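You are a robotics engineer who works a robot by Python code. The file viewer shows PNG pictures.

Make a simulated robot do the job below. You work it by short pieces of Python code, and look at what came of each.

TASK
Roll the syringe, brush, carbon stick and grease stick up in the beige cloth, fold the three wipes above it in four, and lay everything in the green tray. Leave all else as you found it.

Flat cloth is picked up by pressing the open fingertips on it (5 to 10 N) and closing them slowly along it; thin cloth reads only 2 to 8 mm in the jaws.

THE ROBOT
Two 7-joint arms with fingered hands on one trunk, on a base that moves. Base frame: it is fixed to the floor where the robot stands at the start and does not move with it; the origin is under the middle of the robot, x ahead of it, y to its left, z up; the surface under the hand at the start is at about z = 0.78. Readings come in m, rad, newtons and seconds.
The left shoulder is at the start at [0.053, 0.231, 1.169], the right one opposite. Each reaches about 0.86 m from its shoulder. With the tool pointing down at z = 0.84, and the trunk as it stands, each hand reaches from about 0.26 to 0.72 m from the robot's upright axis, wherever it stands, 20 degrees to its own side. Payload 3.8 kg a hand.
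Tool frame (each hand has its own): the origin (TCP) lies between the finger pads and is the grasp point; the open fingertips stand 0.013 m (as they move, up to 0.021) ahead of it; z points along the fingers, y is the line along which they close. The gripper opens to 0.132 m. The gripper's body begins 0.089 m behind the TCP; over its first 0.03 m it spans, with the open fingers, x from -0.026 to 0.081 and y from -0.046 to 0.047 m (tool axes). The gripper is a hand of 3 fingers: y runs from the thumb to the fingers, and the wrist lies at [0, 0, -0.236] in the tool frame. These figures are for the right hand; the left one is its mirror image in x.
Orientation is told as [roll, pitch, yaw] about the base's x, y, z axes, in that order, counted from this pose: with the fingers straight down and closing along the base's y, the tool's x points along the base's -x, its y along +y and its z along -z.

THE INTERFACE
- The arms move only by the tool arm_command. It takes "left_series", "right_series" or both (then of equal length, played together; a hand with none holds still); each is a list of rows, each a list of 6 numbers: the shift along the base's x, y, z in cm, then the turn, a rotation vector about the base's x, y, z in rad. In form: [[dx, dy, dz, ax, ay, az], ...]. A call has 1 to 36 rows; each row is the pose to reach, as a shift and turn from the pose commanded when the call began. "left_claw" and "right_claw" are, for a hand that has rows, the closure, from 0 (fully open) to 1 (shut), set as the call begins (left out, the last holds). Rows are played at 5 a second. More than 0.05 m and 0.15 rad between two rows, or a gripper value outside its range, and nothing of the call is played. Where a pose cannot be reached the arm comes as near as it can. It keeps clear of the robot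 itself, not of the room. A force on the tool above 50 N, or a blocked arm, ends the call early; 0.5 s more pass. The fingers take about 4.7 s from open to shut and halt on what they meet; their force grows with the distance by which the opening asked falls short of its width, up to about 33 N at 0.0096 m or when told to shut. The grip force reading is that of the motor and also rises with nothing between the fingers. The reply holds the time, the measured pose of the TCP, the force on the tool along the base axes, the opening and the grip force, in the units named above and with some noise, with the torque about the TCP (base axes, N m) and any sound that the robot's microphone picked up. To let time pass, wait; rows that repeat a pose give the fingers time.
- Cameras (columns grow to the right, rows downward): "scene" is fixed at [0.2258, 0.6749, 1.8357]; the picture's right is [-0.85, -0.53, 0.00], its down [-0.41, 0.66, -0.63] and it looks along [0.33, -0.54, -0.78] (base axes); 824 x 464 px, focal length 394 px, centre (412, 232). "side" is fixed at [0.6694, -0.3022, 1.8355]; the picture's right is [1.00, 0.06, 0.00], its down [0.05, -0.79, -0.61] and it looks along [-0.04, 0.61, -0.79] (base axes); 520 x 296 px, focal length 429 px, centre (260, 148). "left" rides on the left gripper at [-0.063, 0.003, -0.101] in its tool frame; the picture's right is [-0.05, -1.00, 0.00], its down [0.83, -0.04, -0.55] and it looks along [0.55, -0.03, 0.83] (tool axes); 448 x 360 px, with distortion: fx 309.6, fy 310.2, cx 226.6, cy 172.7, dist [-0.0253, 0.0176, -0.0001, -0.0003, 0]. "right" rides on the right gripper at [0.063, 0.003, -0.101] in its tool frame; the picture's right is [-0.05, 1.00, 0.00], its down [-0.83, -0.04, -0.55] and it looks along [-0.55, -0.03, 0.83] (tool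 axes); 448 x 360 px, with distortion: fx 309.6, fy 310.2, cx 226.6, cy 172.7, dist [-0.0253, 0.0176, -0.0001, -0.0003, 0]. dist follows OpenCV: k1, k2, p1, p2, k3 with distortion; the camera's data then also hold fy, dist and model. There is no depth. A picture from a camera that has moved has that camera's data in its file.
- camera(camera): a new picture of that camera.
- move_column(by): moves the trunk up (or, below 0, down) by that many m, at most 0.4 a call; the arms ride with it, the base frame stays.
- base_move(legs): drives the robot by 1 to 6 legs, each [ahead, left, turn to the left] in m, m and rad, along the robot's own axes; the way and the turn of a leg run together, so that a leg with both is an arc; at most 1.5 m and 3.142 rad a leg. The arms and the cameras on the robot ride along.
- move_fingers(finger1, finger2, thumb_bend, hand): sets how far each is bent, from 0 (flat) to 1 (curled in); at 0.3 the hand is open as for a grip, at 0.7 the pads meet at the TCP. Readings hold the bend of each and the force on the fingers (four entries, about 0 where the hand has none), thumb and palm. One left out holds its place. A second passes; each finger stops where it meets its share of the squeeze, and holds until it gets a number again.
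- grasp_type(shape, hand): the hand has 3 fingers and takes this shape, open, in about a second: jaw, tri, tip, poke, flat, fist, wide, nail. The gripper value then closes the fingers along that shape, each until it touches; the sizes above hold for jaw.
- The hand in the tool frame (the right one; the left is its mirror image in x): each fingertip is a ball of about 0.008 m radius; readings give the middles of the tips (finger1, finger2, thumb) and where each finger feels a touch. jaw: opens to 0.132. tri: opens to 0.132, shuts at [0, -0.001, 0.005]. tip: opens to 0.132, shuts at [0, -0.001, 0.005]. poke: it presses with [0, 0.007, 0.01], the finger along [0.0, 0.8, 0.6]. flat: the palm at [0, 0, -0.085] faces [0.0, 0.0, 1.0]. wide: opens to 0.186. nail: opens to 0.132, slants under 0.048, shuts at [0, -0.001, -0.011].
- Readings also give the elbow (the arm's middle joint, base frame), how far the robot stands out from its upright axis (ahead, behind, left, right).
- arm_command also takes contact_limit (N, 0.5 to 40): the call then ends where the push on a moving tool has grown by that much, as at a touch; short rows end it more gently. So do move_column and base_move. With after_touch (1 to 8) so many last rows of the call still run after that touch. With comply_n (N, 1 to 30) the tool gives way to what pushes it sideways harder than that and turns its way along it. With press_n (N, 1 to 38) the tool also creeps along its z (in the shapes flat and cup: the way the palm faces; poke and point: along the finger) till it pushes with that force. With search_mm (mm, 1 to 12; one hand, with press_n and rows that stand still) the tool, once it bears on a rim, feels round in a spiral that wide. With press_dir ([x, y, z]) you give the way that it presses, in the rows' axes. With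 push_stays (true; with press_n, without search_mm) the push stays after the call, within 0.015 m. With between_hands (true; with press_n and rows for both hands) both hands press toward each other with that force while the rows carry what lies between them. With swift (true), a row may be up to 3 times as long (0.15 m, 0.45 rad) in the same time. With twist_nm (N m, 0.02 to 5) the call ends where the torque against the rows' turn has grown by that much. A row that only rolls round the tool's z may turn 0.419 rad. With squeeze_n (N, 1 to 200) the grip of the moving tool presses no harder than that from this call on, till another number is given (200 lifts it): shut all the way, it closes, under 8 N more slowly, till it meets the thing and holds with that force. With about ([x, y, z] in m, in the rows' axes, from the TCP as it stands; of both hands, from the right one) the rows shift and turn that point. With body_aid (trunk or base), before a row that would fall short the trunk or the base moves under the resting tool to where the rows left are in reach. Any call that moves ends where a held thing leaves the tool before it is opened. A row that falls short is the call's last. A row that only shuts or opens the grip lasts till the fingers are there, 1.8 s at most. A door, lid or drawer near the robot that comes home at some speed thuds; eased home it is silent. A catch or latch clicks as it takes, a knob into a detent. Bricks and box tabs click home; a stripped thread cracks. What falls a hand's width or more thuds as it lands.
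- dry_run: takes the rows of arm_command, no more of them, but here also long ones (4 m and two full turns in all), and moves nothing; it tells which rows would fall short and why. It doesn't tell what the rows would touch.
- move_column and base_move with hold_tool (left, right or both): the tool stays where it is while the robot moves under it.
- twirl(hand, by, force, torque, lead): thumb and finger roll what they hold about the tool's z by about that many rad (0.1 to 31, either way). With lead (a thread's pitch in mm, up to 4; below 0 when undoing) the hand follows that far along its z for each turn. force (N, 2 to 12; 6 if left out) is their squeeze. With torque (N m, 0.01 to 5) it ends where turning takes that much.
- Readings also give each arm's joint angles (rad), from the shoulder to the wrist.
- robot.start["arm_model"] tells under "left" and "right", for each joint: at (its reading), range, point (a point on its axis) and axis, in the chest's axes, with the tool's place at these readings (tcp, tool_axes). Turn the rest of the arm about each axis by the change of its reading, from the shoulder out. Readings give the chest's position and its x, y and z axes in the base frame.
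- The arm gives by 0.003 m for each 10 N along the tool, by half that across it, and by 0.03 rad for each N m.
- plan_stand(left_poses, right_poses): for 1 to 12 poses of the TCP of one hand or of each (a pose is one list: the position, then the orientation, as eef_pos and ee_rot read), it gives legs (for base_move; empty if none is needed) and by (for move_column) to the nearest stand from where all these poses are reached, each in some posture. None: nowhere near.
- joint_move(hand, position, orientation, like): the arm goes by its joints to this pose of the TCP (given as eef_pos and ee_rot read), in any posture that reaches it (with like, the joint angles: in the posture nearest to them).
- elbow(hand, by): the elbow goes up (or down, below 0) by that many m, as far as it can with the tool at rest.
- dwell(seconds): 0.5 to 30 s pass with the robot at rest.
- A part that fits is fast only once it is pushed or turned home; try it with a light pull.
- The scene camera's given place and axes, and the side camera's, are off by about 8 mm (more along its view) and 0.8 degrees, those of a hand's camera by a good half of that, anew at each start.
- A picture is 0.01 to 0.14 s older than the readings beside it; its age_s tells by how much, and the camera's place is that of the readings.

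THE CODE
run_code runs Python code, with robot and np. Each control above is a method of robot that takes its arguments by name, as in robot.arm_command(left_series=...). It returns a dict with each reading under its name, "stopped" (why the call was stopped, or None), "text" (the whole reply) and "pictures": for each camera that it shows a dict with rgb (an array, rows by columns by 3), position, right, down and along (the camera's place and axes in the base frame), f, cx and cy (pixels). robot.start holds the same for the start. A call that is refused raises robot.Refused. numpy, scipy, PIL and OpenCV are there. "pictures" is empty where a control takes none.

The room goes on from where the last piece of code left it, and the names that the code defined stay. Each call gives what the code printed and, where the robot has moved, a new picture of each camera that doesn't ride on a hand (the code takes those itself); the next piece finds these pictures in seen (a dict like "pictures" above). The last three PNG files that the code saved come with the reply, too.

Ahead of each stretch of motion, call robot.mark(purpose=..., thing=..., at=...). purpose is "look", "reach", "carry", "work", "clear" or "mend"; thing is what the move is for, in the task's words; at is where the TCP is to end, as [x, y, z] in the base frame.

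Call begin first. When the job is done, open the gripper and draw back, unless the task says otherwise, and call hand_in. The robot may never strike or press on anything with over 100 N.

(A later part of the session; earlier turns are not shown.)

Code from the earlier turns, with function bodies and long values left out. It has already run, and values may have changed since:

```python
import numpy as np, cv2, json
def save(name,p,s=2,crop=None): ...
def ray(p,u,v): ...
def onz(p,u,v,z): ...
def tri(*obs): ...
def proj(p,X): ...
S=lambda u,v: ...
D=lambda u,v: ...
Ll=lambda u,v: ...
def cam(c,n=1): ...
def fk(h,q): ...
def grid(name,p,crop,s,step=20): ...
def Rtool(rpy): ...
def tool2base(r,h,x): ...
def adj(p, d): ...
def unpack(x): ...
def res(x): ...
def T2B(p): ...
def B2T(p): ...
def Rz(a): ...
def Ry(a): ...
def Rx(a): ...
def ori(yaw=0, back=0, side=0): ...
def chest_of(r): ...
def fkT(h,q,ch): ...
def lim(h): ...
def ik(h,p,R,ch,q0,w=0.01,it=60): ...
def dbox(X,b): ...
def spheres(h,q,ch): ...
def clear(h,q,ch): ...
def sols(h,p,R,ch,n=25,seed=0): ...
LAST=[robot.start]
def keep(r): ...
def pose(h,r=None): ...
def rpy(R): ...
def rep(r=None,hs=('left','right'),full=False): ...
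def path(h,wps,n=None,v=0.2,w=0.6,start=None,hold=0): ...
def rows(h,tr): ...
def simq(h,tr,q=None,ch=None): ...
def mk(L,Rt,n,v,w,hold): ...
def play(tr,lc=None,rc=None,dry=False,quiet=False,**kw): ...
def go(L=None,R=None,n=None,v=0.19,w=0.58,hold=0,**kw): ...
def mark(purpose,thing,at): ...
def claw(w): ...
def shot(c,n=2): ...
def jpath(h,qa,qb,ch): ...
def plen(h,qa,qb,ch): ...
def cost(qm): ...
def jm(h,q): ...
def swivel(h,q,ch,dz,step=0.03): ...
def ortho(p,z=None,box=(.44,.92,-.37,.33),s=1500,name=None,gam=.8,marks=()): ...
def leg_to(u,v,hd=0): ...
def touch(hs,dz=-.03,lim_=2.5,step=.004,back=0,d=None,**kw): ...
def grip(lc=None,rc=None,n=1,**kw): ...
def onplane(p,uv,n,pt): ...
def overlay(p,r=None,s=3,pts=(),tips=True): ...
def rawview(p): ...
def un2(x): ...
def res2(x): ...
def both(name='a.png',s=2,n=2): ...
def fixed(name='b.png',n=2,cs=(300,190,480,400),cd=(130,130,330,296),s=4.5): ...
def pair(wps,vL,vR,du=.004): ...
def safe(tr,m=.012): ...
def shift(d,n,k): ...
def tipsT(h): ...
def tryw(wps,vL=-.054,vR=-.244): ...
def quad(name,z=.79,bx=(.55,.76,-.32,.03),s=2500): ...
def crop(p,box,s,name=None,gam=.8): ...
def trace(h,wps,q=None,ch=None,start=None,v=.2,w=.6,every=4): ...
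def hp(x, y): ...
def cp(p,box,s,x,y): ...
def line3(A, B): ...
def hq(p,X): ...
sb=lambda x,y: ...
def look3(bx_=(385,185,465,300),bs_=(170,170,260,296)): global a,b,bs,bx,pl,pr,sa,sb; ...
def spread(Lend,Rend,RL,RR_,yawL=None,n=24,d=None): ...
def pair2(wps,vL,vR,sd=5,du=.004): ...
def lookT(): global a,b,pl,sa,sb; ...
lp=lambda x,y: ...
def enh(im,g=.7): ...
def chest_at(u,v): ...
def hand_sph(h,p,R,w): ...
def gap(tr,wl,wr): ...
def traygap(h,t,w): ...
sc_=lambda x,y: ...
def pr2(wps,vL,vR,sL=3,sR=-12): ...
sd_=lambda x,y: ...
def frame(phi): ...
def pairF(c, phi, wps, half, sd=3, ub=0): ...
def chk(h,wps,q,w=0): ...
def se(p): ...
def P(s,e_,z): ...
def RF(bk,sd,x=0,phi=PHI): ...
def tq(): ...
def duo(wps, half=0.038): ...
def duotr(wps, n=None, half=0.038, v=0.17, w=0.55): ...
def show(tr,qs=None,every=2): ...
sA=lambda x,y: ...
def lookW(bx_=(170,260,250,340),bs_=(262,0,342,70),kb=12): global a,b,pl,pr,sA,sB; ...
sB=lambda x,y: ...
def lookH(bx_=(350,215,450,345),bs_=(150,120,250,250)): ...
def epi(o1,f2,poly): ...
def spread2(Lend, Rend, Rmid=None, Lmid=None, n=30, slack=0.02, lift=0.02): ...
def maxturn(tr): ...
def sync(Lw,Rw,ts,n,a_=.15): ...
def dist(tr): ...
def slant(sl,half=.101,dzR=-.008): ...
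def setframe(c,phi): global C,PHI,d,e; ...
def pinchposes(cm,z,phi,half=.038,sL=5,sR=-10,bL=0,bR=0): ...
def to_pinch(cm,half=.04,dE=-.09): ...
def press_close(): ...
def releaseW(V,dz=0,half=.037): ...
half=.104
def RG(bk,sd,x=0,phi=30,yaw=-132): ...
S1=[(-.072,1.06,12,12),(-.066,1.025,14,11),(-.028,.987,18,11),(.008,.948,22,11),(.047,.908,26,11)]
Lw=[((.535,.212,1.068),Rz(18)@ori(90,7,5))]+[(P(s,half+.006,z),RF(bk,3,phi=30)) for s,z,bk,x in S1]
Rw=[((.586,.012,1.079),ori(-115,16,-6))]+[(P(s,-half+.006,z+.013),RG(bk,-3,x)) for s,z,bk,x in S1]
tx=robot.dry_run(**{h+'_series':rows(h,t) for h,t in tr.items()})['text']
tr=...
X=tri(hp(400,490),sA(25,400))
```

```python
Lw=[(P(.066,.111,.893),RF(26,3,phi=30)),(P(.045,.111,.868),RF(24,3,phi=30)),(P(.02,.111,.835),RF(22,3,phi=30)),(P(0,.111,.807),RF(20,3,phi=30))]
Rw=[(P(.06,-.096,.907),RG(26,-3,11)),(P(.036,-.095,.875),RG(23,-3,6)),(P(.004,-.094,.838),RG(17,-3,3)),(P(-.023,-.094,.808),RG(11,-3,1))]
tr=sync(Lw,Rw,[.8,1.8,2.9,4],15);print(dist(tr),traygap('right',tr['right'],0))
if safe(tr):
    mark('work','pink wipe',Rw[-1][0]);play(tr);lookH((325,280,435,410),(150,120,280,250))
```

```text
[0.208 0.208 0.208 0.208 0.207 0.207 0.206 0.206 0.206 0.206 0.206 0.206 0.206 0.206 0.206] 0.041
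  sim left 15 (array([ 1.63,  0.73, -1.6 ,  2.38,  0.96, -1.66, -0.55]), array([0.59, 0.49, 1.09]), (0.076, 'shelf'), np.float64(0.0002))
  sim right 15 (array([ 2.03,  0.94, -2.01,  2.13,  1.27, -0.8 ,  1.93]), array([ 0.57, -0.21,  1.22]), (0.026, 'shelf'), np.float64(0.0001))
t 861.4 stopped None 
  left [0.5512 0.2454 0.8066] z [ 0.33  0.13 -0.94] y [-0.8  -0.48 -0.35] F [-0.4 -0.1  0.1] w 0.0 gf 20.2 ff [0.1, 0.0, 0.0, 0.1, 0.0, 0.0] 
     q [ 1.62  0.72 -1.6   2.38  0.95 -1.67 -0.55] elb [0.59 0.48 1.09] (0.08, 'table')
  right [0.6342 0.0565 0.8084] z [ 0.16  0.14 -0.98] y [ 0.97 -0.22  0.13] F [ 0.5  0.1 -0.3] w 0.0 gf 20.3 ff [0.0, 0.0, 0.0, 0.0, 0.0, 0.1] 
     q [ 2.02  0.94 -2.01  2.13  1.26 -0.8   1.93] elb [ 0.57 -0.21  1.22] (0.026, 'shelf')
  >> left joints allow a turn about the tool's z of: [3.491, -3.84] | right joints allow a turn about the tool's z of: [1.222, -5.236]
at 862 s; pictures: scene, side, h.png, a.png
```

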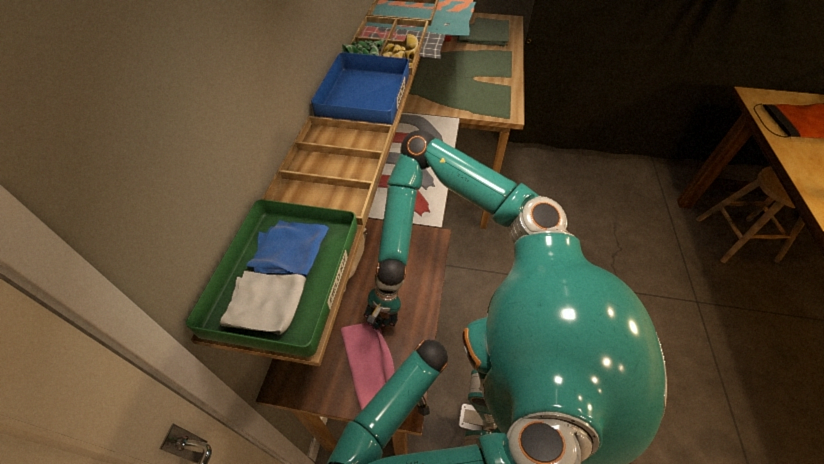

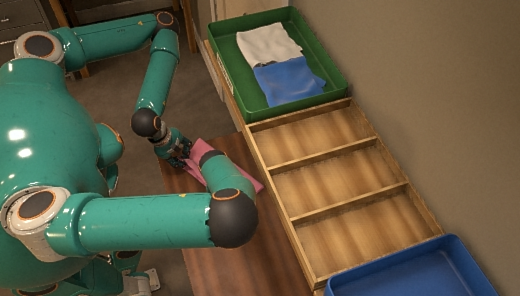

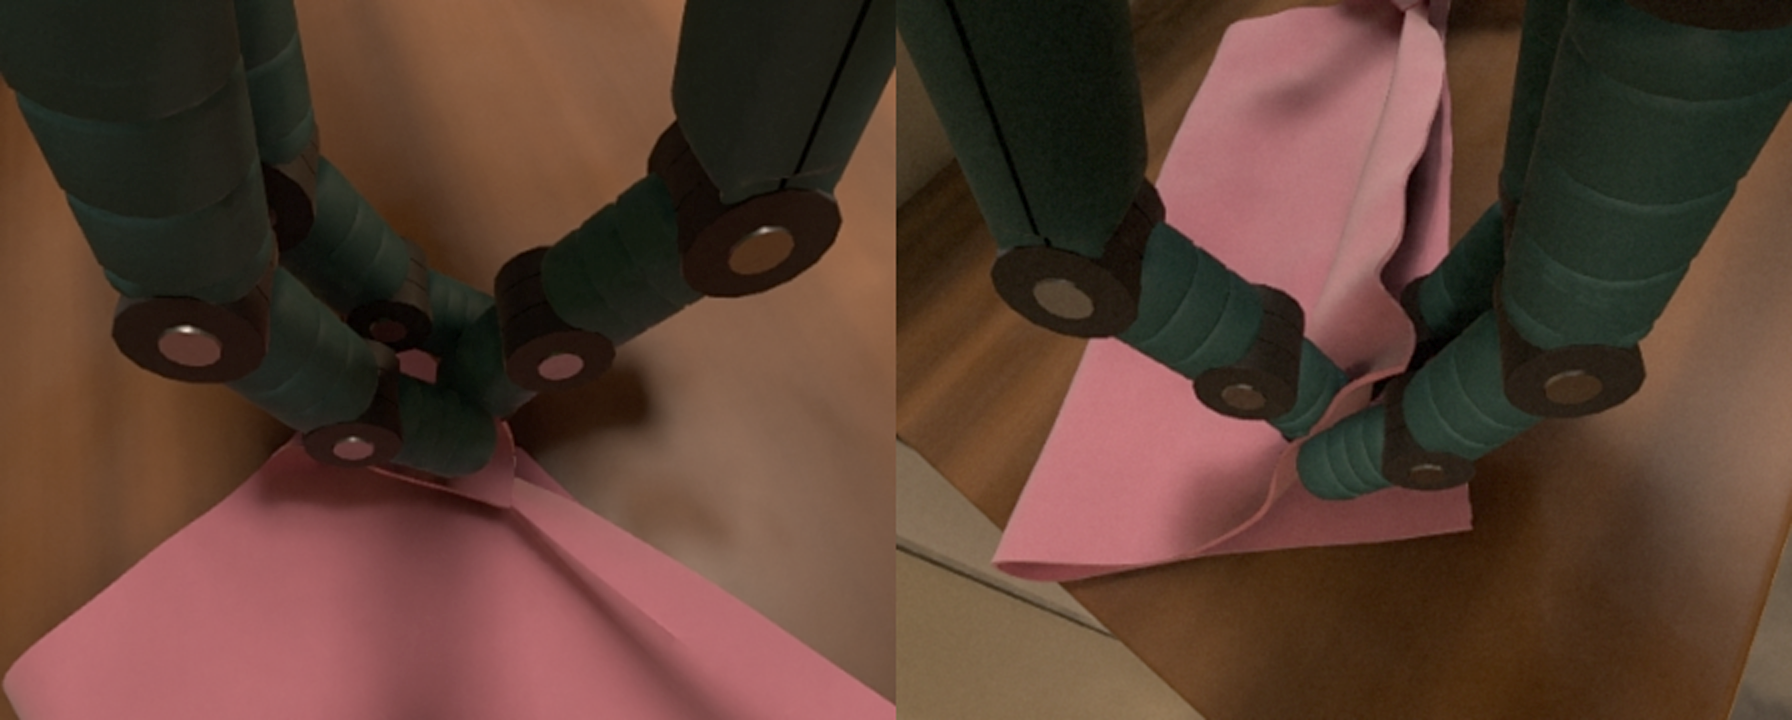

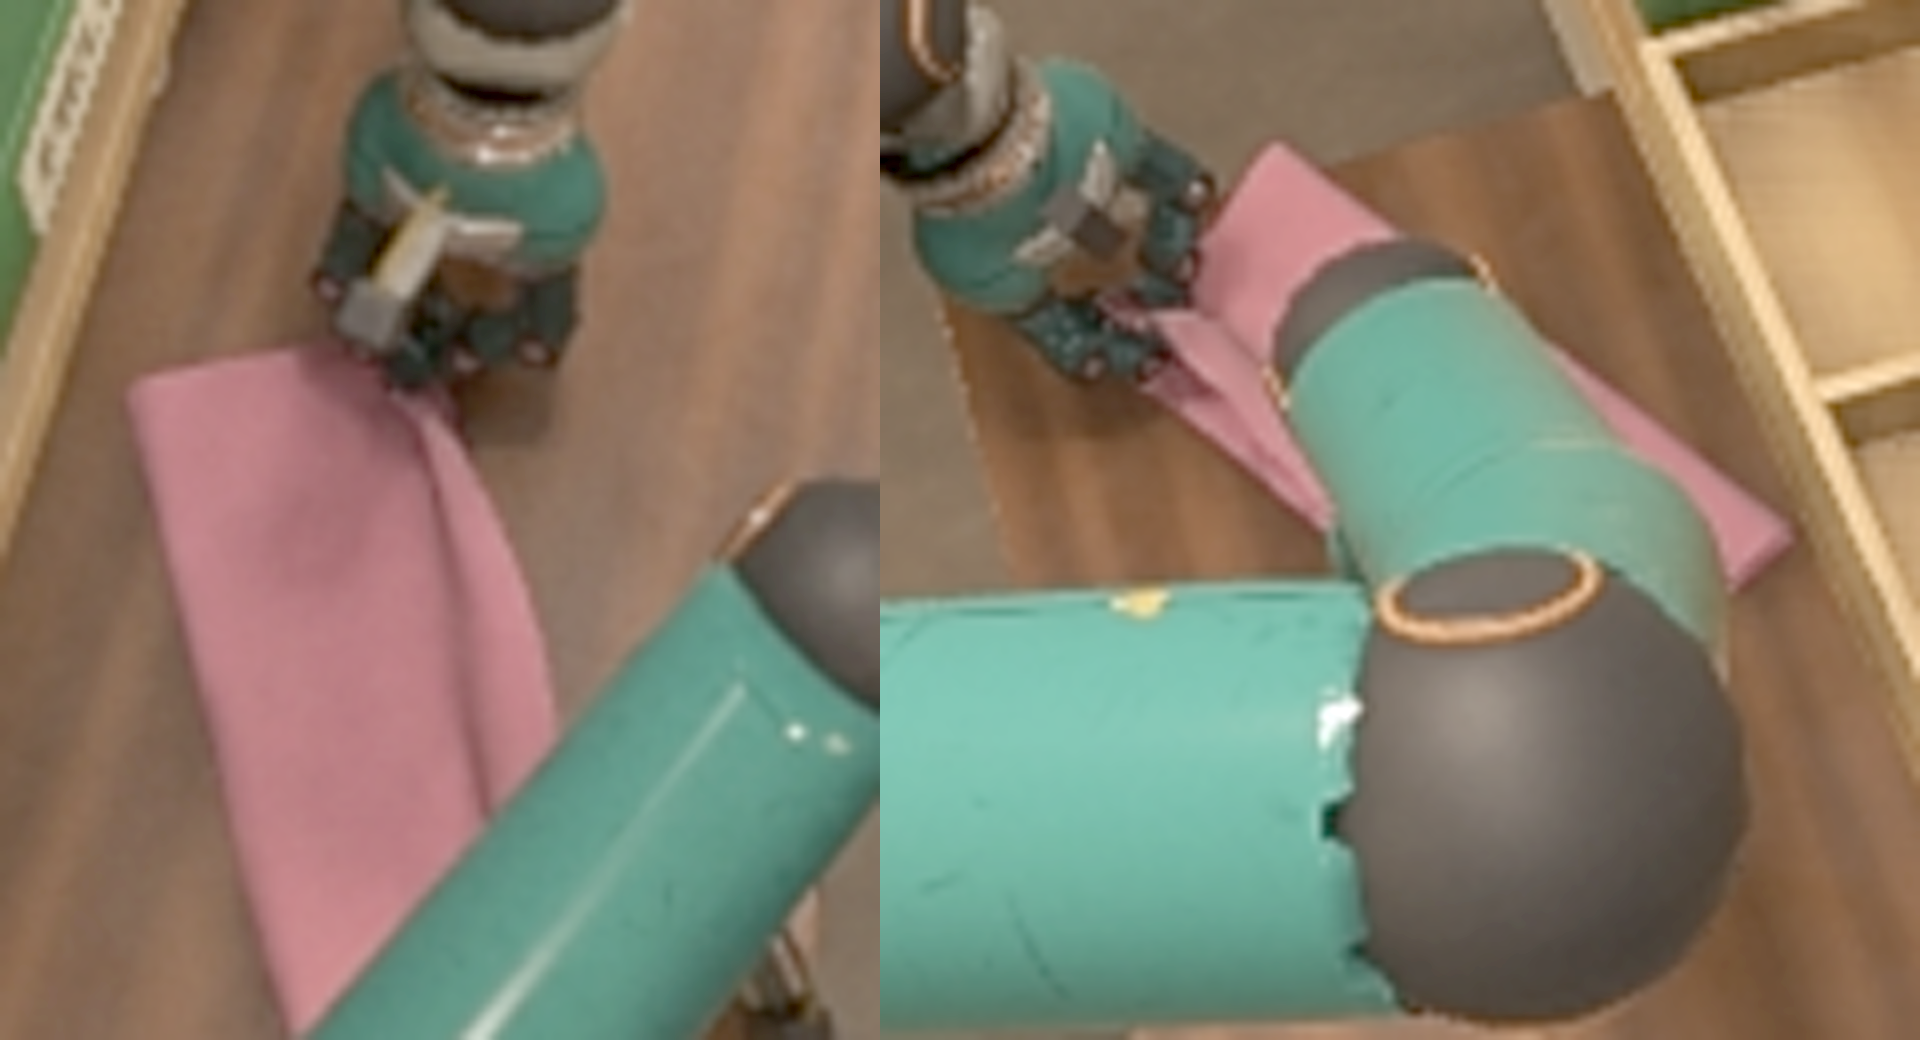

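```python
for n_,o,z in [('L cor',hp(1472,528),.784),('L fold',hp(993,565),.788),('R fold',sA(128,390),.788),('R fold',sB(1793,535),.788),('bot mid',hp(1450,220),.784),('top mid',hp(1425,160),.80)]:
    p=onz(*o,z);print(n_,p.round(4),se(p))
L1=[(P(-.005,.112,.809),RF(20,3,phi=30)),(P(-.012,.115,.816),RF(19,3,phi=30)),(P(-.012,.117,.834),RF(16,3,phi=30))]
R1=[(P(-.023,-.098,.81),RG(11,-3,1)),(P(-.023,-.104,.817),RG(11,-3,1)),(P(-.023,-.108,.834),RG(11,-4,1))]
tr=sync(L1,R1,[.9,2,3.3],10)
if safe(tr):
    mark('clear','pink wipe',R1[-1][0]);play(tr,lc=claw(.054),rc=claw(.054));lookH((325,280,435,410),(150,120,280,250))
```

```text
L cor [0.5219 0.2516 0.784 ] [-0.0229  0.1306]
L fold [0.6237 0.3142 0.788 ] [0.0965 0.1339]
R fold [0.7405 0.0829 0.788 ] [ 0.0821 -0.1249]
R fold [0.7414 0.0798 0.788 ] [ 0.0813 -0.128 ]
bot mid [0.5695 0.1721 0.784 ] [-0.0214  0.0379]
top mid [0.5763 0.167  0.8   ] [-0.0181  0.03  ]
  sim left 10 (array([ 1.65,  0.78, -1.51,  2.44,  1.08, -1.64, -0.56]), array([0.58, 0.5 , 1.11]), (0.081, 'table'), np.float64(0.0001))
  sim right 10 (array([ 2.07,  1.01, -2.  ,  2.14,  1.37, -0.79,  1.81]), array([ 0.55, -0.23,  1.24]), (0.023, 'shelf'), np.float64(0.0001))
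t 864.0 stopped None 
  left [0.5378 0.2463 0.8344] z [ 0.26  0.09 -0.96] y [-0.83 -0.49 -0.27] F [-0.5  0.1 -0.2] w 0.0536 gf 0.1 ff [0.0, 0.0, 0.0, 0.0, 0.0, 0.1] 
     q [ 1.65  0.78 -1.51  2.44  1.09 -1.64 -0.57] elb [0.58 0.5  1.11] (0.094, 'shelf')
  right [0.6409 0.0458 0.8337] z [ 0.15  0.15 -0.98] y [ 0.97 -0.22  0.11] F [ 0.6 -0.1 -0.6] w 0.0542 gf 0.1 ff [0.0, 0.0, 0.0, 0.0, 0.0, 0.1] 
     q [ 2.07  1.02 -1.99  2.14  1.37 -0.8   1.81] elb [ 0.55 -0.23  1.24] (0.023, 'shelf')
  >> left joints allow a turn about the tool's z of: [3.491, -3.665] | right joints allow a turn about the tool's z of: [1.222, -4.887]
at 864 s; pictures: scene, side, h.png, a.png
```

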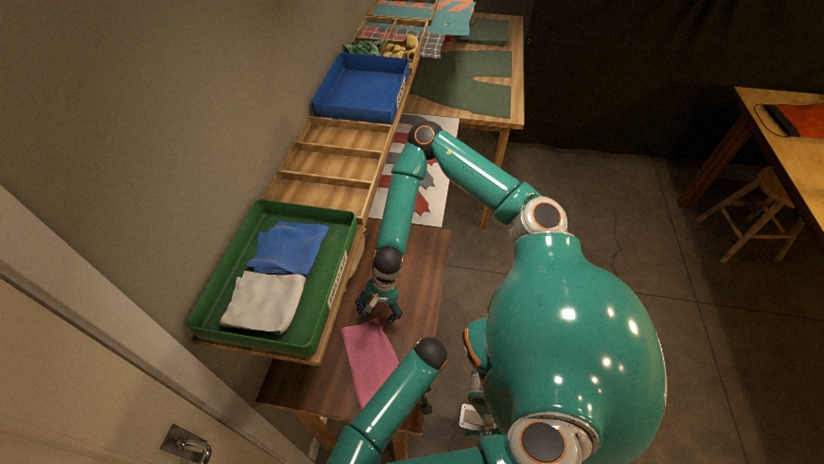

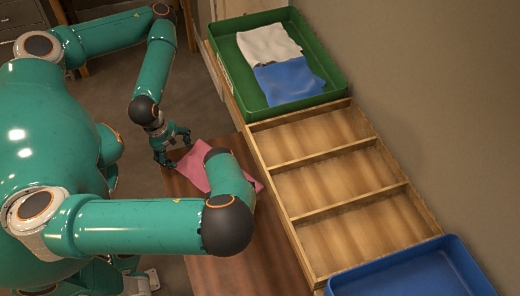

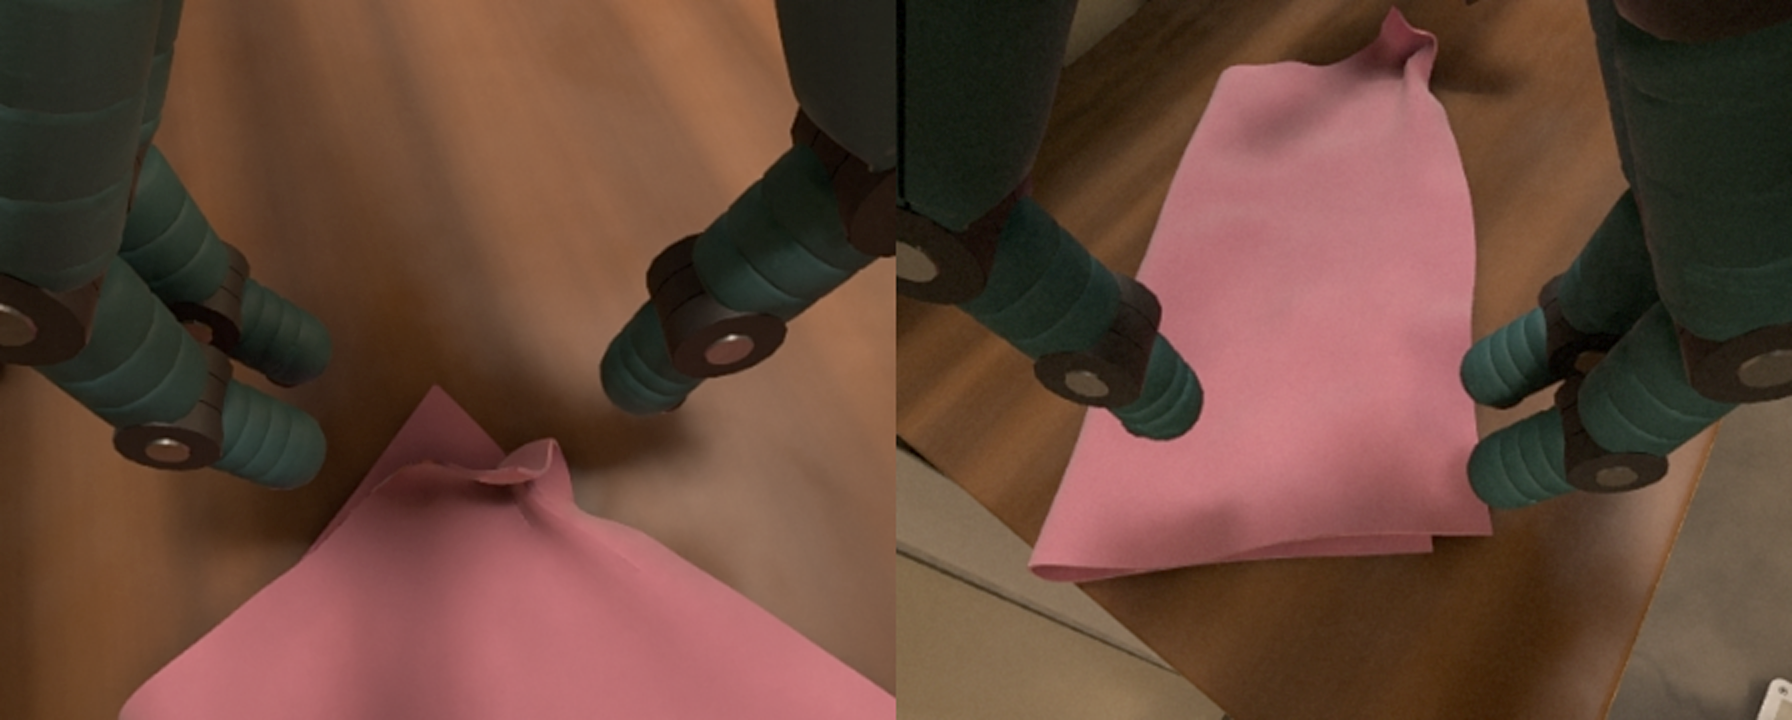

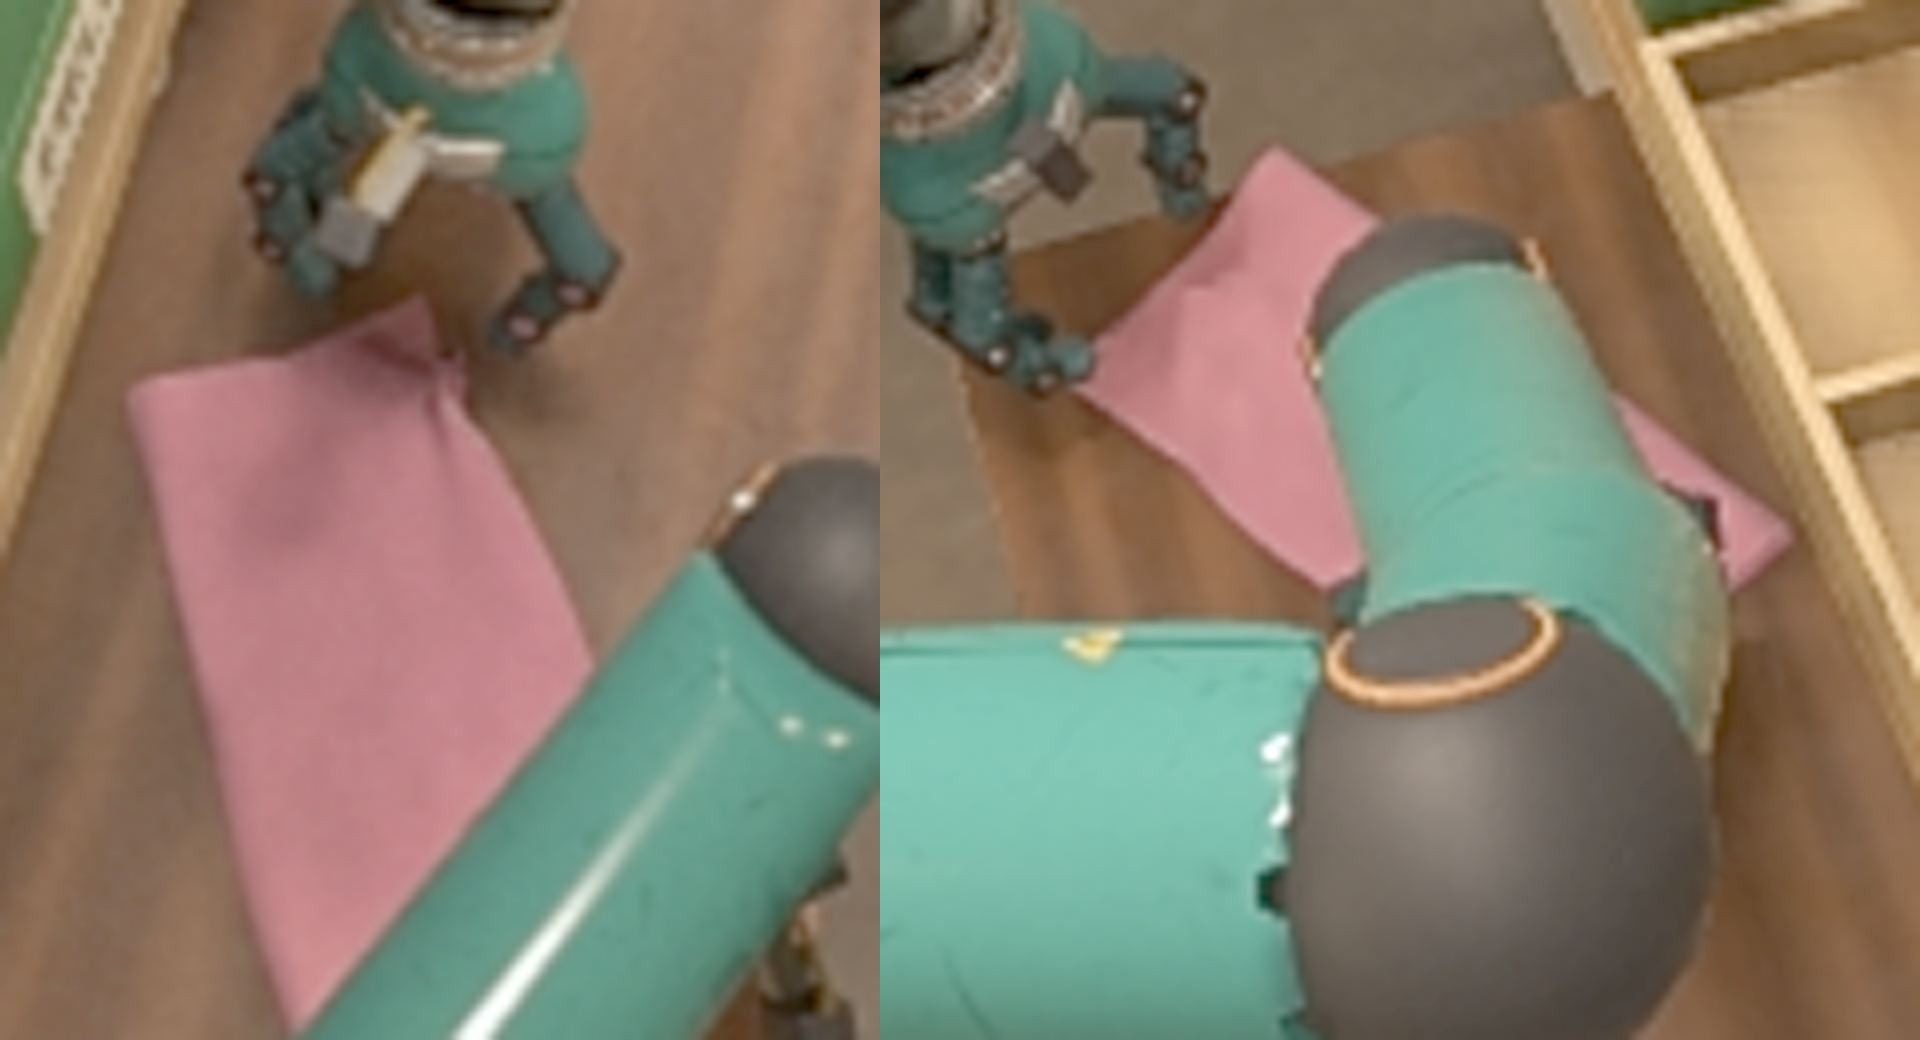

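```python
for n_,o,z in [('L top',hp(1492,533),.787),('near mid',hp(1476,230),.787),('fold mid',hp(1160,215),.788),('R cor',hp(437,384),.784),('near rc',hp(895,690),.786)]:
    p=onz(*o,z);print(n_,p.round(4),se(p))
cm=P(.033,.003,0);PHI=28.5;PP=PHI-90;d,e=frame(PHI);C=np.array([cm[0],cm[1],0.]);print(cm)
m=pinchposes(cm,.826,PHI-38,.07,5,-7);m=(m[0],(m[1][0]+[-.008,-.008,.006],Ry(-3)@Rx(6)@ori(-25)))
f1=pinchposes(cm,.816,PP+5,.04,bL=-1.2,bR=-2.4);f1=(f1[0],(f1[1][0],f1[1][1]@Rz(9)));f2=pinchposes(cm,.801,PP,.037,bL=-1.2,bR=-2.4)
tr=sync([m[0],f1[0],f2[0]],[m[1],f1[1],f2[1]],[1,1.9,2.25],24);print(gap(tr,.054,.054),maxturn(tr));show(tr,every=3)
ch=chest_of(LAST[0]);qn={h:np.array(LAST[0][h+'_joint angles']) for h in tr}
qs={'left':swivel('left',qn['left'],ch,-.04),'right':swivel('right',qn['right'],ch,-.15)};show(tr,qs,every=0)
```

```text
L top [0.5094 0.2424 0.787 ] [-0.0383  0.1288]
near mid [0.5605 0.1483 0.787 ] [-0.0412  0.0218]
fold mid [0.6948 0.1783 0.788 ] [ 0.0902 -0.0194]
R cor [0.6459 0.0255 0.784 ] [-0.0286 -0.1272]
near rc [0.5702 0.1271 0.786 ] [-0.0433 -0.0014]
[0.6341 0.1691 0.    ]
(np.float64(0.013), 23) 0.14894748993839396
left 0 [0.54  0.246 0.834] [ 1.65  0.79 -1.51  2.43  1.09 -1.63 -0.6 ] [0.58 0.5  1.11] (0.094, 'shelf') 0.0
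left 3 [0.573 0.246 0.833] [ 1.66  0.88 -1.49  2.34  1.14 -1.48 -0.92] [0.57 0.53 1.12] (0.08, 'shelf') 0.0
left 6 [0.614 0.243 0.83 ] [ 1.67  0.94 -1.48  2.16  1.28 -1.32 -1.38] [0.57 0.54 1.13] (0.047, 'shelf') 0.0
left 9 [0.641 0.239 0.827] [ 1.67  0.94 -1.46  1.98  1.45 -1.26 -1.81] [0.57 0.54 1.13] (0.02, 'shelf') 0.0
left 12 [0.654 0.229 0.824] [ 1.68  0.88 -1.46  1.87  1.53 -1.27 -2.17] [0.57 0.52 1.13] (0.012, 'shelf') 0.0
left 15 [0.664 0.207 0.821] [ 1.7   0.79 -1.47  1.76  1.56 -1.3  -2.5 ] [0.59 0.5  1.13] (0.005, 'shelf') 0.0
left 18 [0.667 0.191 0.816] [ 1.72  0.72 -1.48  1.68  1.58 -1.33 -2.81] [0.59 0.47 1.12] (0.003, 'shelf') 0.0002
left 21 [0.667 0.187 0.804] [ 1.7   0.69 -1.49  1.65  1.57 -1.32 -2.88] [0.59 0.47 1.12] (0.01, 'shelf') 0.0
left worst (0.003, 'shelf')
right 0 [0.64  0.046 0.834] [ 2.07  1.01 -1.99  2.14  1.37 -0.8   1.79] [ 0.55 -0.23  1.24] (0.023, 'shelf') 0.0
right 3 [0.633 0.056 0.834] [ 2.09  0.98 -2.01  2.13  1.42 -0.78  1.49] [ 0.56 -0.22  1.24] (0.022, 'shelf') 0.0
right 6 [0.624 0.071 0.833] [ 2.11  0.92 -2.02  2.11  1.48 -0.78  1.04] [ 0.57 -0.2   1.24] (0.02, 'shelf') 0.0
right 9 [0.616 0.087 0.832] [ 2.13  0.85 -2.01  2.09  1.54 -0.8   0.62] [ 0.57 -0.18  1.25] (0.018, 'shelf') 0.0
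right 12 [0.61  0.107 0.83 ] [ 2.15  0.78 -2.    2.08  1.51 -0.81  0.35] [ 0.58 -0.15  1.25] (0.021, 'shelf') 0.0002
right 15 [0.604 0.132 0.824] [ 2.15  0.7  -2.    2.08  1.44 -0.8   0.15] [ 0.59 -0.13  1.24] (0.02, 'shelf') 0.0002
right 18 [0.601 0.147 0.816] [ 2.16  0.64 -2.02  2.07  1.38 -0.77 -0.08] [ 0.59 -0.11  1.24] (0.019, 'shelf') 0.0001
right 21 [0.601 0.151 0.804] [ 2.14  0.6  -2.03  2.04  1.34 -0.77 -0.1 ] [ 0.59 -0.1   1.23] (0.016, 'shelf') 0.0
right worst (0.015, 'shelf')
left worst (0.014, 'shelf')
right worst (0.02, 'shelf')
at 864 s; pictures: none, as the robot has not moved
```

```python
mark('reach','pink wipe',f2[1][0])
tr=sync([m[0]],[m[1]],[1],13,a_=.22);print(maxturn(tr),gap(tr,.054,.054))
if safe(tr) and maxturn(tr)<.149:
    play(tr,quiet=True)
    rep(keep(robot.elbow(hand='left',by=-.09)),('left',));rep(keep(robot.elbow(hand='right',by=-.2)),('right',))
    tr=sync([f1[0],f2[0]],[f1[1],f2[1]],[1,1.3],12,a_=.2);print(gap(tr,.054,.054),maxturn(tr))
    if safe(tr) and gap(tr,.054,.054)[0]>.008 and maxturn(tr)<.149: play(tr)
lookH((325,280,435,410),(150,120,280,250))
for h in('left','right'): print(h,[ (se(t).tolist(),round(float(t[2]),4)) for t in tipsT(h)])
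```

```text
0.133181187584626 (np.float64(0.067), 6)
  sim left 13 (array([ 1.67,  0.93, -1.46,  1.94,  1.49, -1.26, -1.92]), array([0.57, 0.54, 1.13]), (0.016, 'shelf'), np.float64(0.0))
  sim right 13 (array([ 2.14,  0.83, -2.  ,  2.08,  1.55, -0.81,  0.49]), array([ 0.58, -0.17,  1.25]), (0.017, 'shelf'), np.float64(0.0002))
t 868.1 stopped None 
  left [0.6455 0.2372 0.8256] z [-0.01 -0.09 -1.  ] y [-0.99  0.16 -0.  ] F [-0.1 -0.1  0. ] w 0.0536 gf 0.0 ff [0.0, 0.0, 0.1, 0.1, 0.0, 0.0] 
     q [ 1.37  0.84 -1.07  1.93  1.33 -1.56 -1.96] elb [0.55 0.54 1.05] (0.029, 'shelf')
t 870.0 stopped None 
  right [0.6147 0.091  0.8317] z [ 0.05  0.1  -0.99] y [0.42 0.9  0.11] F [ 0.3 -0.6  0.1] w 0.0542 gf 0.1 ff [0.0, 0.0, 0.1, 0.0, 0.0, 0.1] 
     q [ 1.39  0.82 -1.12  2.07  1.26 -1.55  0.37] elb [ 0.55 -0.23  1.05] (0.044, 'shelf')
(np.float64(0.013), 11) 0.11842207281977127
  sim left 12 (array([ 1.49,  0.64, -1.19,  1.64,  1.38, -1.55, -2.92]), array([0.58, 0.47, 1.05]), (0.029, 'shelf'), np.float64(0.0002))
  sim right 12 (array([ 1.49,  0.67, -1.32,  2.04,  1.11, -1.44, -0.38]), array([ 0.57, -0.18,  1.05]), (0.048, 'shelf'), np.float64(0.0001))
t 872.7 stopped None 
  left [0.6669 0.1869 0.8005] z [-0.09 -0.02 -1.  ] y [-0.47  0.88  0.02] F [-0.3 -0.1  0.1] w 0.0536 gf 0.0 ff [0.0, 0.0, 0.0, 0.0, 0.0, 0.0] 
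     q [ 1.48  0.63 -1.19  1.64  1.37 -1.55 -2.92] elb [0.58 0.47 1.05] (0.045, 'shelf')
  right [0.6014 0.1516 0.8013] z [ 0.13  0.12 -0.98] y [-0.48  0.87  0.05] F [ 0.5 -0.3 -0.4] w 0.0542 gf 0.0 ff [0.1, 0.0, 0.1, 0.1, 0.0, 0.0] 
     q [ 1.48  0.66 -1.31  2.04  1.11 -1.44 -0.39] elb [ 0.57 -0.18  1.05] (0.061, 'shelf')
  >> left joints allow a turn about the tool's z of: [0.0, -6.109] | right joints allow a turn about the tool's z of: [3.84, -2.793]
left [([0.0492, 0.035], 0.7945), ([0.0245, 0.0346], 0.7973), ([0.0366, -0.0355], 0.7951)]
right [([-0.0485, 0.0355], 0.7956), ([-0.0244, 0.0354], 0.8003), ([-0.0361, -0.0355], 0.7959)]
at 873 s; pictures: scene, side, h.png, a.png
```

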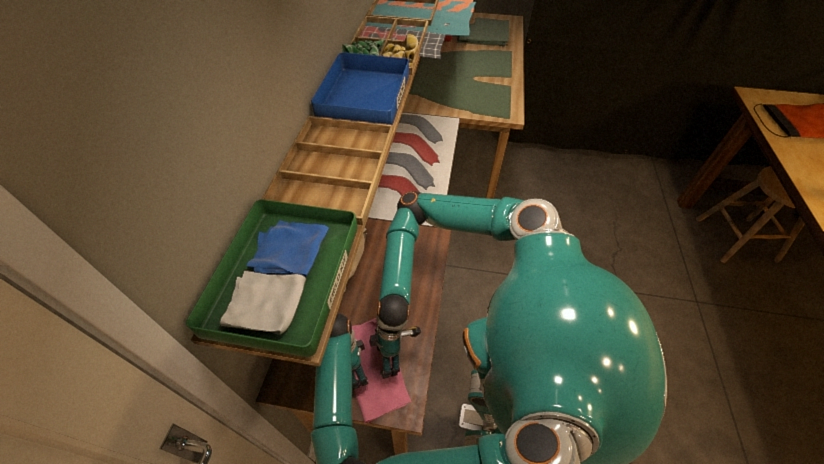

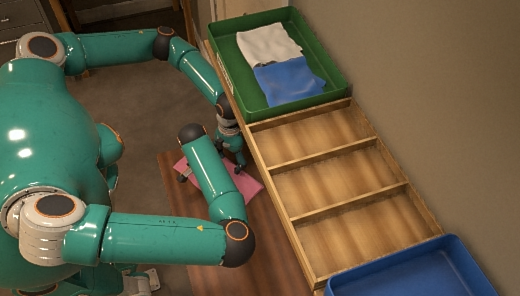

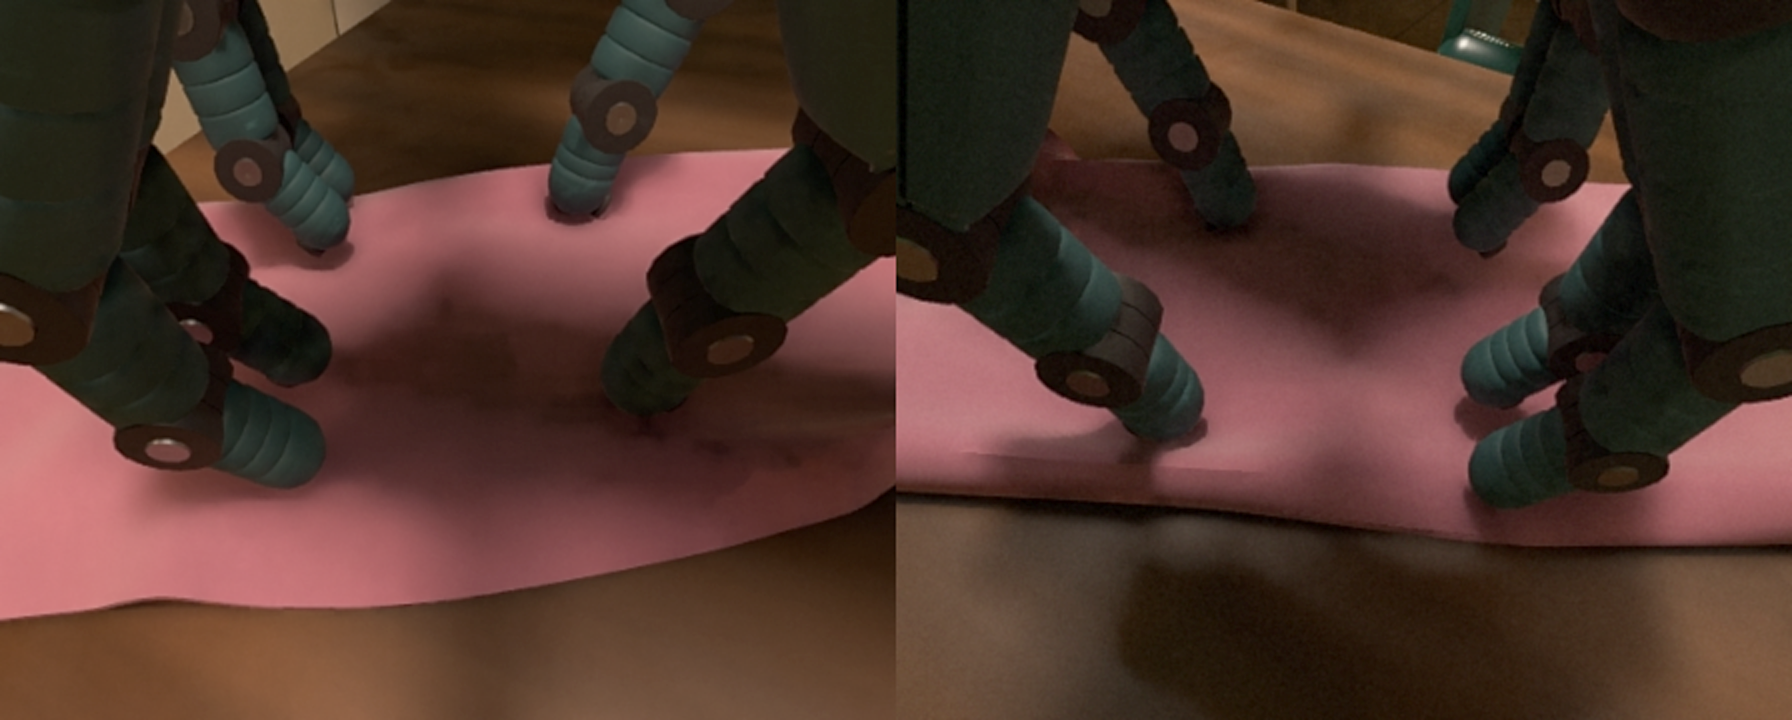

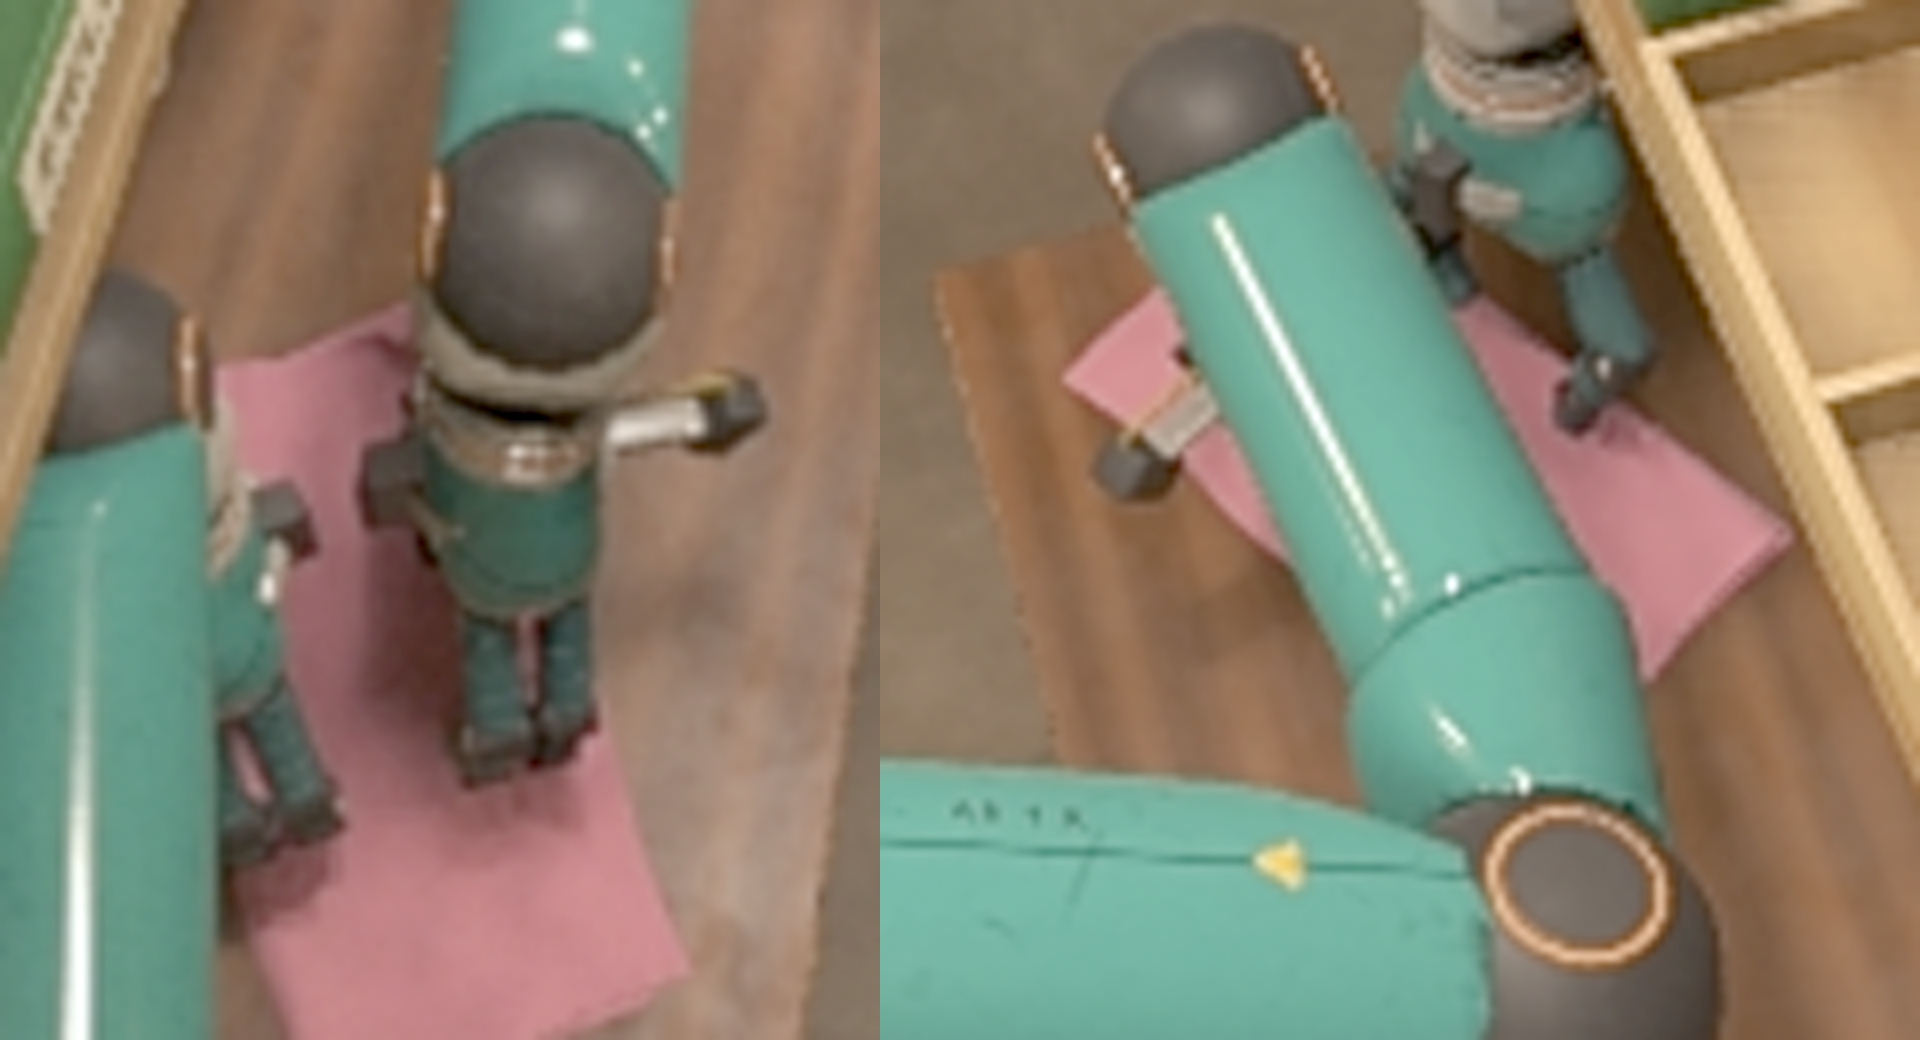

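```python
mark('work','pink wipe',pinchposes(cm,.796,PHI-90)[1][0]);press_close()
lookH((325,280,435,410),(150,120,280,250))
```

```text
t 873.9 stopped None 
  left [0.6669 0.1865 0.7969] z [-0.08 -0.02 -1.  ] y [-0.47  0.88  0.02] F [-0.1  0.8  7.5] w 0.0539 gf 0.0 ff [0.0, 0.1, 0.1, 0.1, 0.0, 0.1] 
     q [ 1.48  0.63 -1.19  1.64  1.36 -1.55 -2.93] elb [0.58 0.47 1.05] (0.047, 'shelf')
  right [0.6013 0.1521 0.798 ] z [ 0.13  0.12 -0.98] y [-0.48  0.87  0.04] F [-0.2 -1.5  8.1] w 0.0545 gf 0.0 ff [0.0, 0.1, 0.0, 0.0, 0.0, 0.1] 
     q [ 1.47  0.66 -1.31  2.04  1.1  -1.44 -0.39] elb [ 0.57 -0.17  1.05] (0.063, 'shelf')
  >> left joints allow a turn about the tool's z of: [0.0, -6.109] | right joints allow a turn about the tool's z of: [3.84, -2.793]
left torque d,e 0.025 -0.159 [([0.0489, 0.0345], 0.7909), ([0.0244, 0.0343], 0.7937), ([0.0365, -0.0359], 0.7915)]
right torque d,e -0.045 0.041 [([-0.0483, 0.0359], 0.7921), ([-0.0243, 0.0358], 0.7969), ([-0.036, -0.0351], 0.7927)]
left share -0.01
right share -0.5
t 877.0 stopped None 
  left [0.666  0.1866 0.7974] z [-0.09 -0.02 -1.  ] y [-0.47  0.88  0.02] F [-2.7 -0.6  3.9] w 0.0003 gf 19.9 ff [0.0, 0.0, 0.0, 0.0, 0.0, 0.0] 
     q [ 1.48  0.63 -1.19  1.64  1.37 -1.55 -2.93] elb [0.58 0.47 1.05] (0.047, 'shelf')
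  right [0.6023 0.1521 0.7985] z [ 0.14  0.12 -0.98] y [-0.49  0.87  0.04] F [2.  0.6 3.5] w 0.0 gf 20.3 ff [0.1, 0.1, 0.0, 0.0, 0.0, 0.1] 
     q [ 1.48  0.66 -1.31  2.04  1.09 -1.44 -0.39] elb [ 0.57 -0.17  1.05] (0.062, 'shelf')
  >> left joints allow a turn about the tool's z of: [0.0, -6.109] | right joints allow a turn about the tool's z of: [3.84, -2.793]
left torque d,e 0.02 -0.073 [([0.0479, 0.0059], 0.7915), ([0.0235, 0.0052], 0.7933), ([0.0358, -0.0112], 0.7931)]
right torque d,e 0.095 0.025 [([-0.0469, 0.0099], 0.7932), ([-0.0228, 0.0053], 0.7948), ([-0.0358, -0.0049], 0.7946)]
at 877 s; pictures: scene, side, h.png, a.png
```

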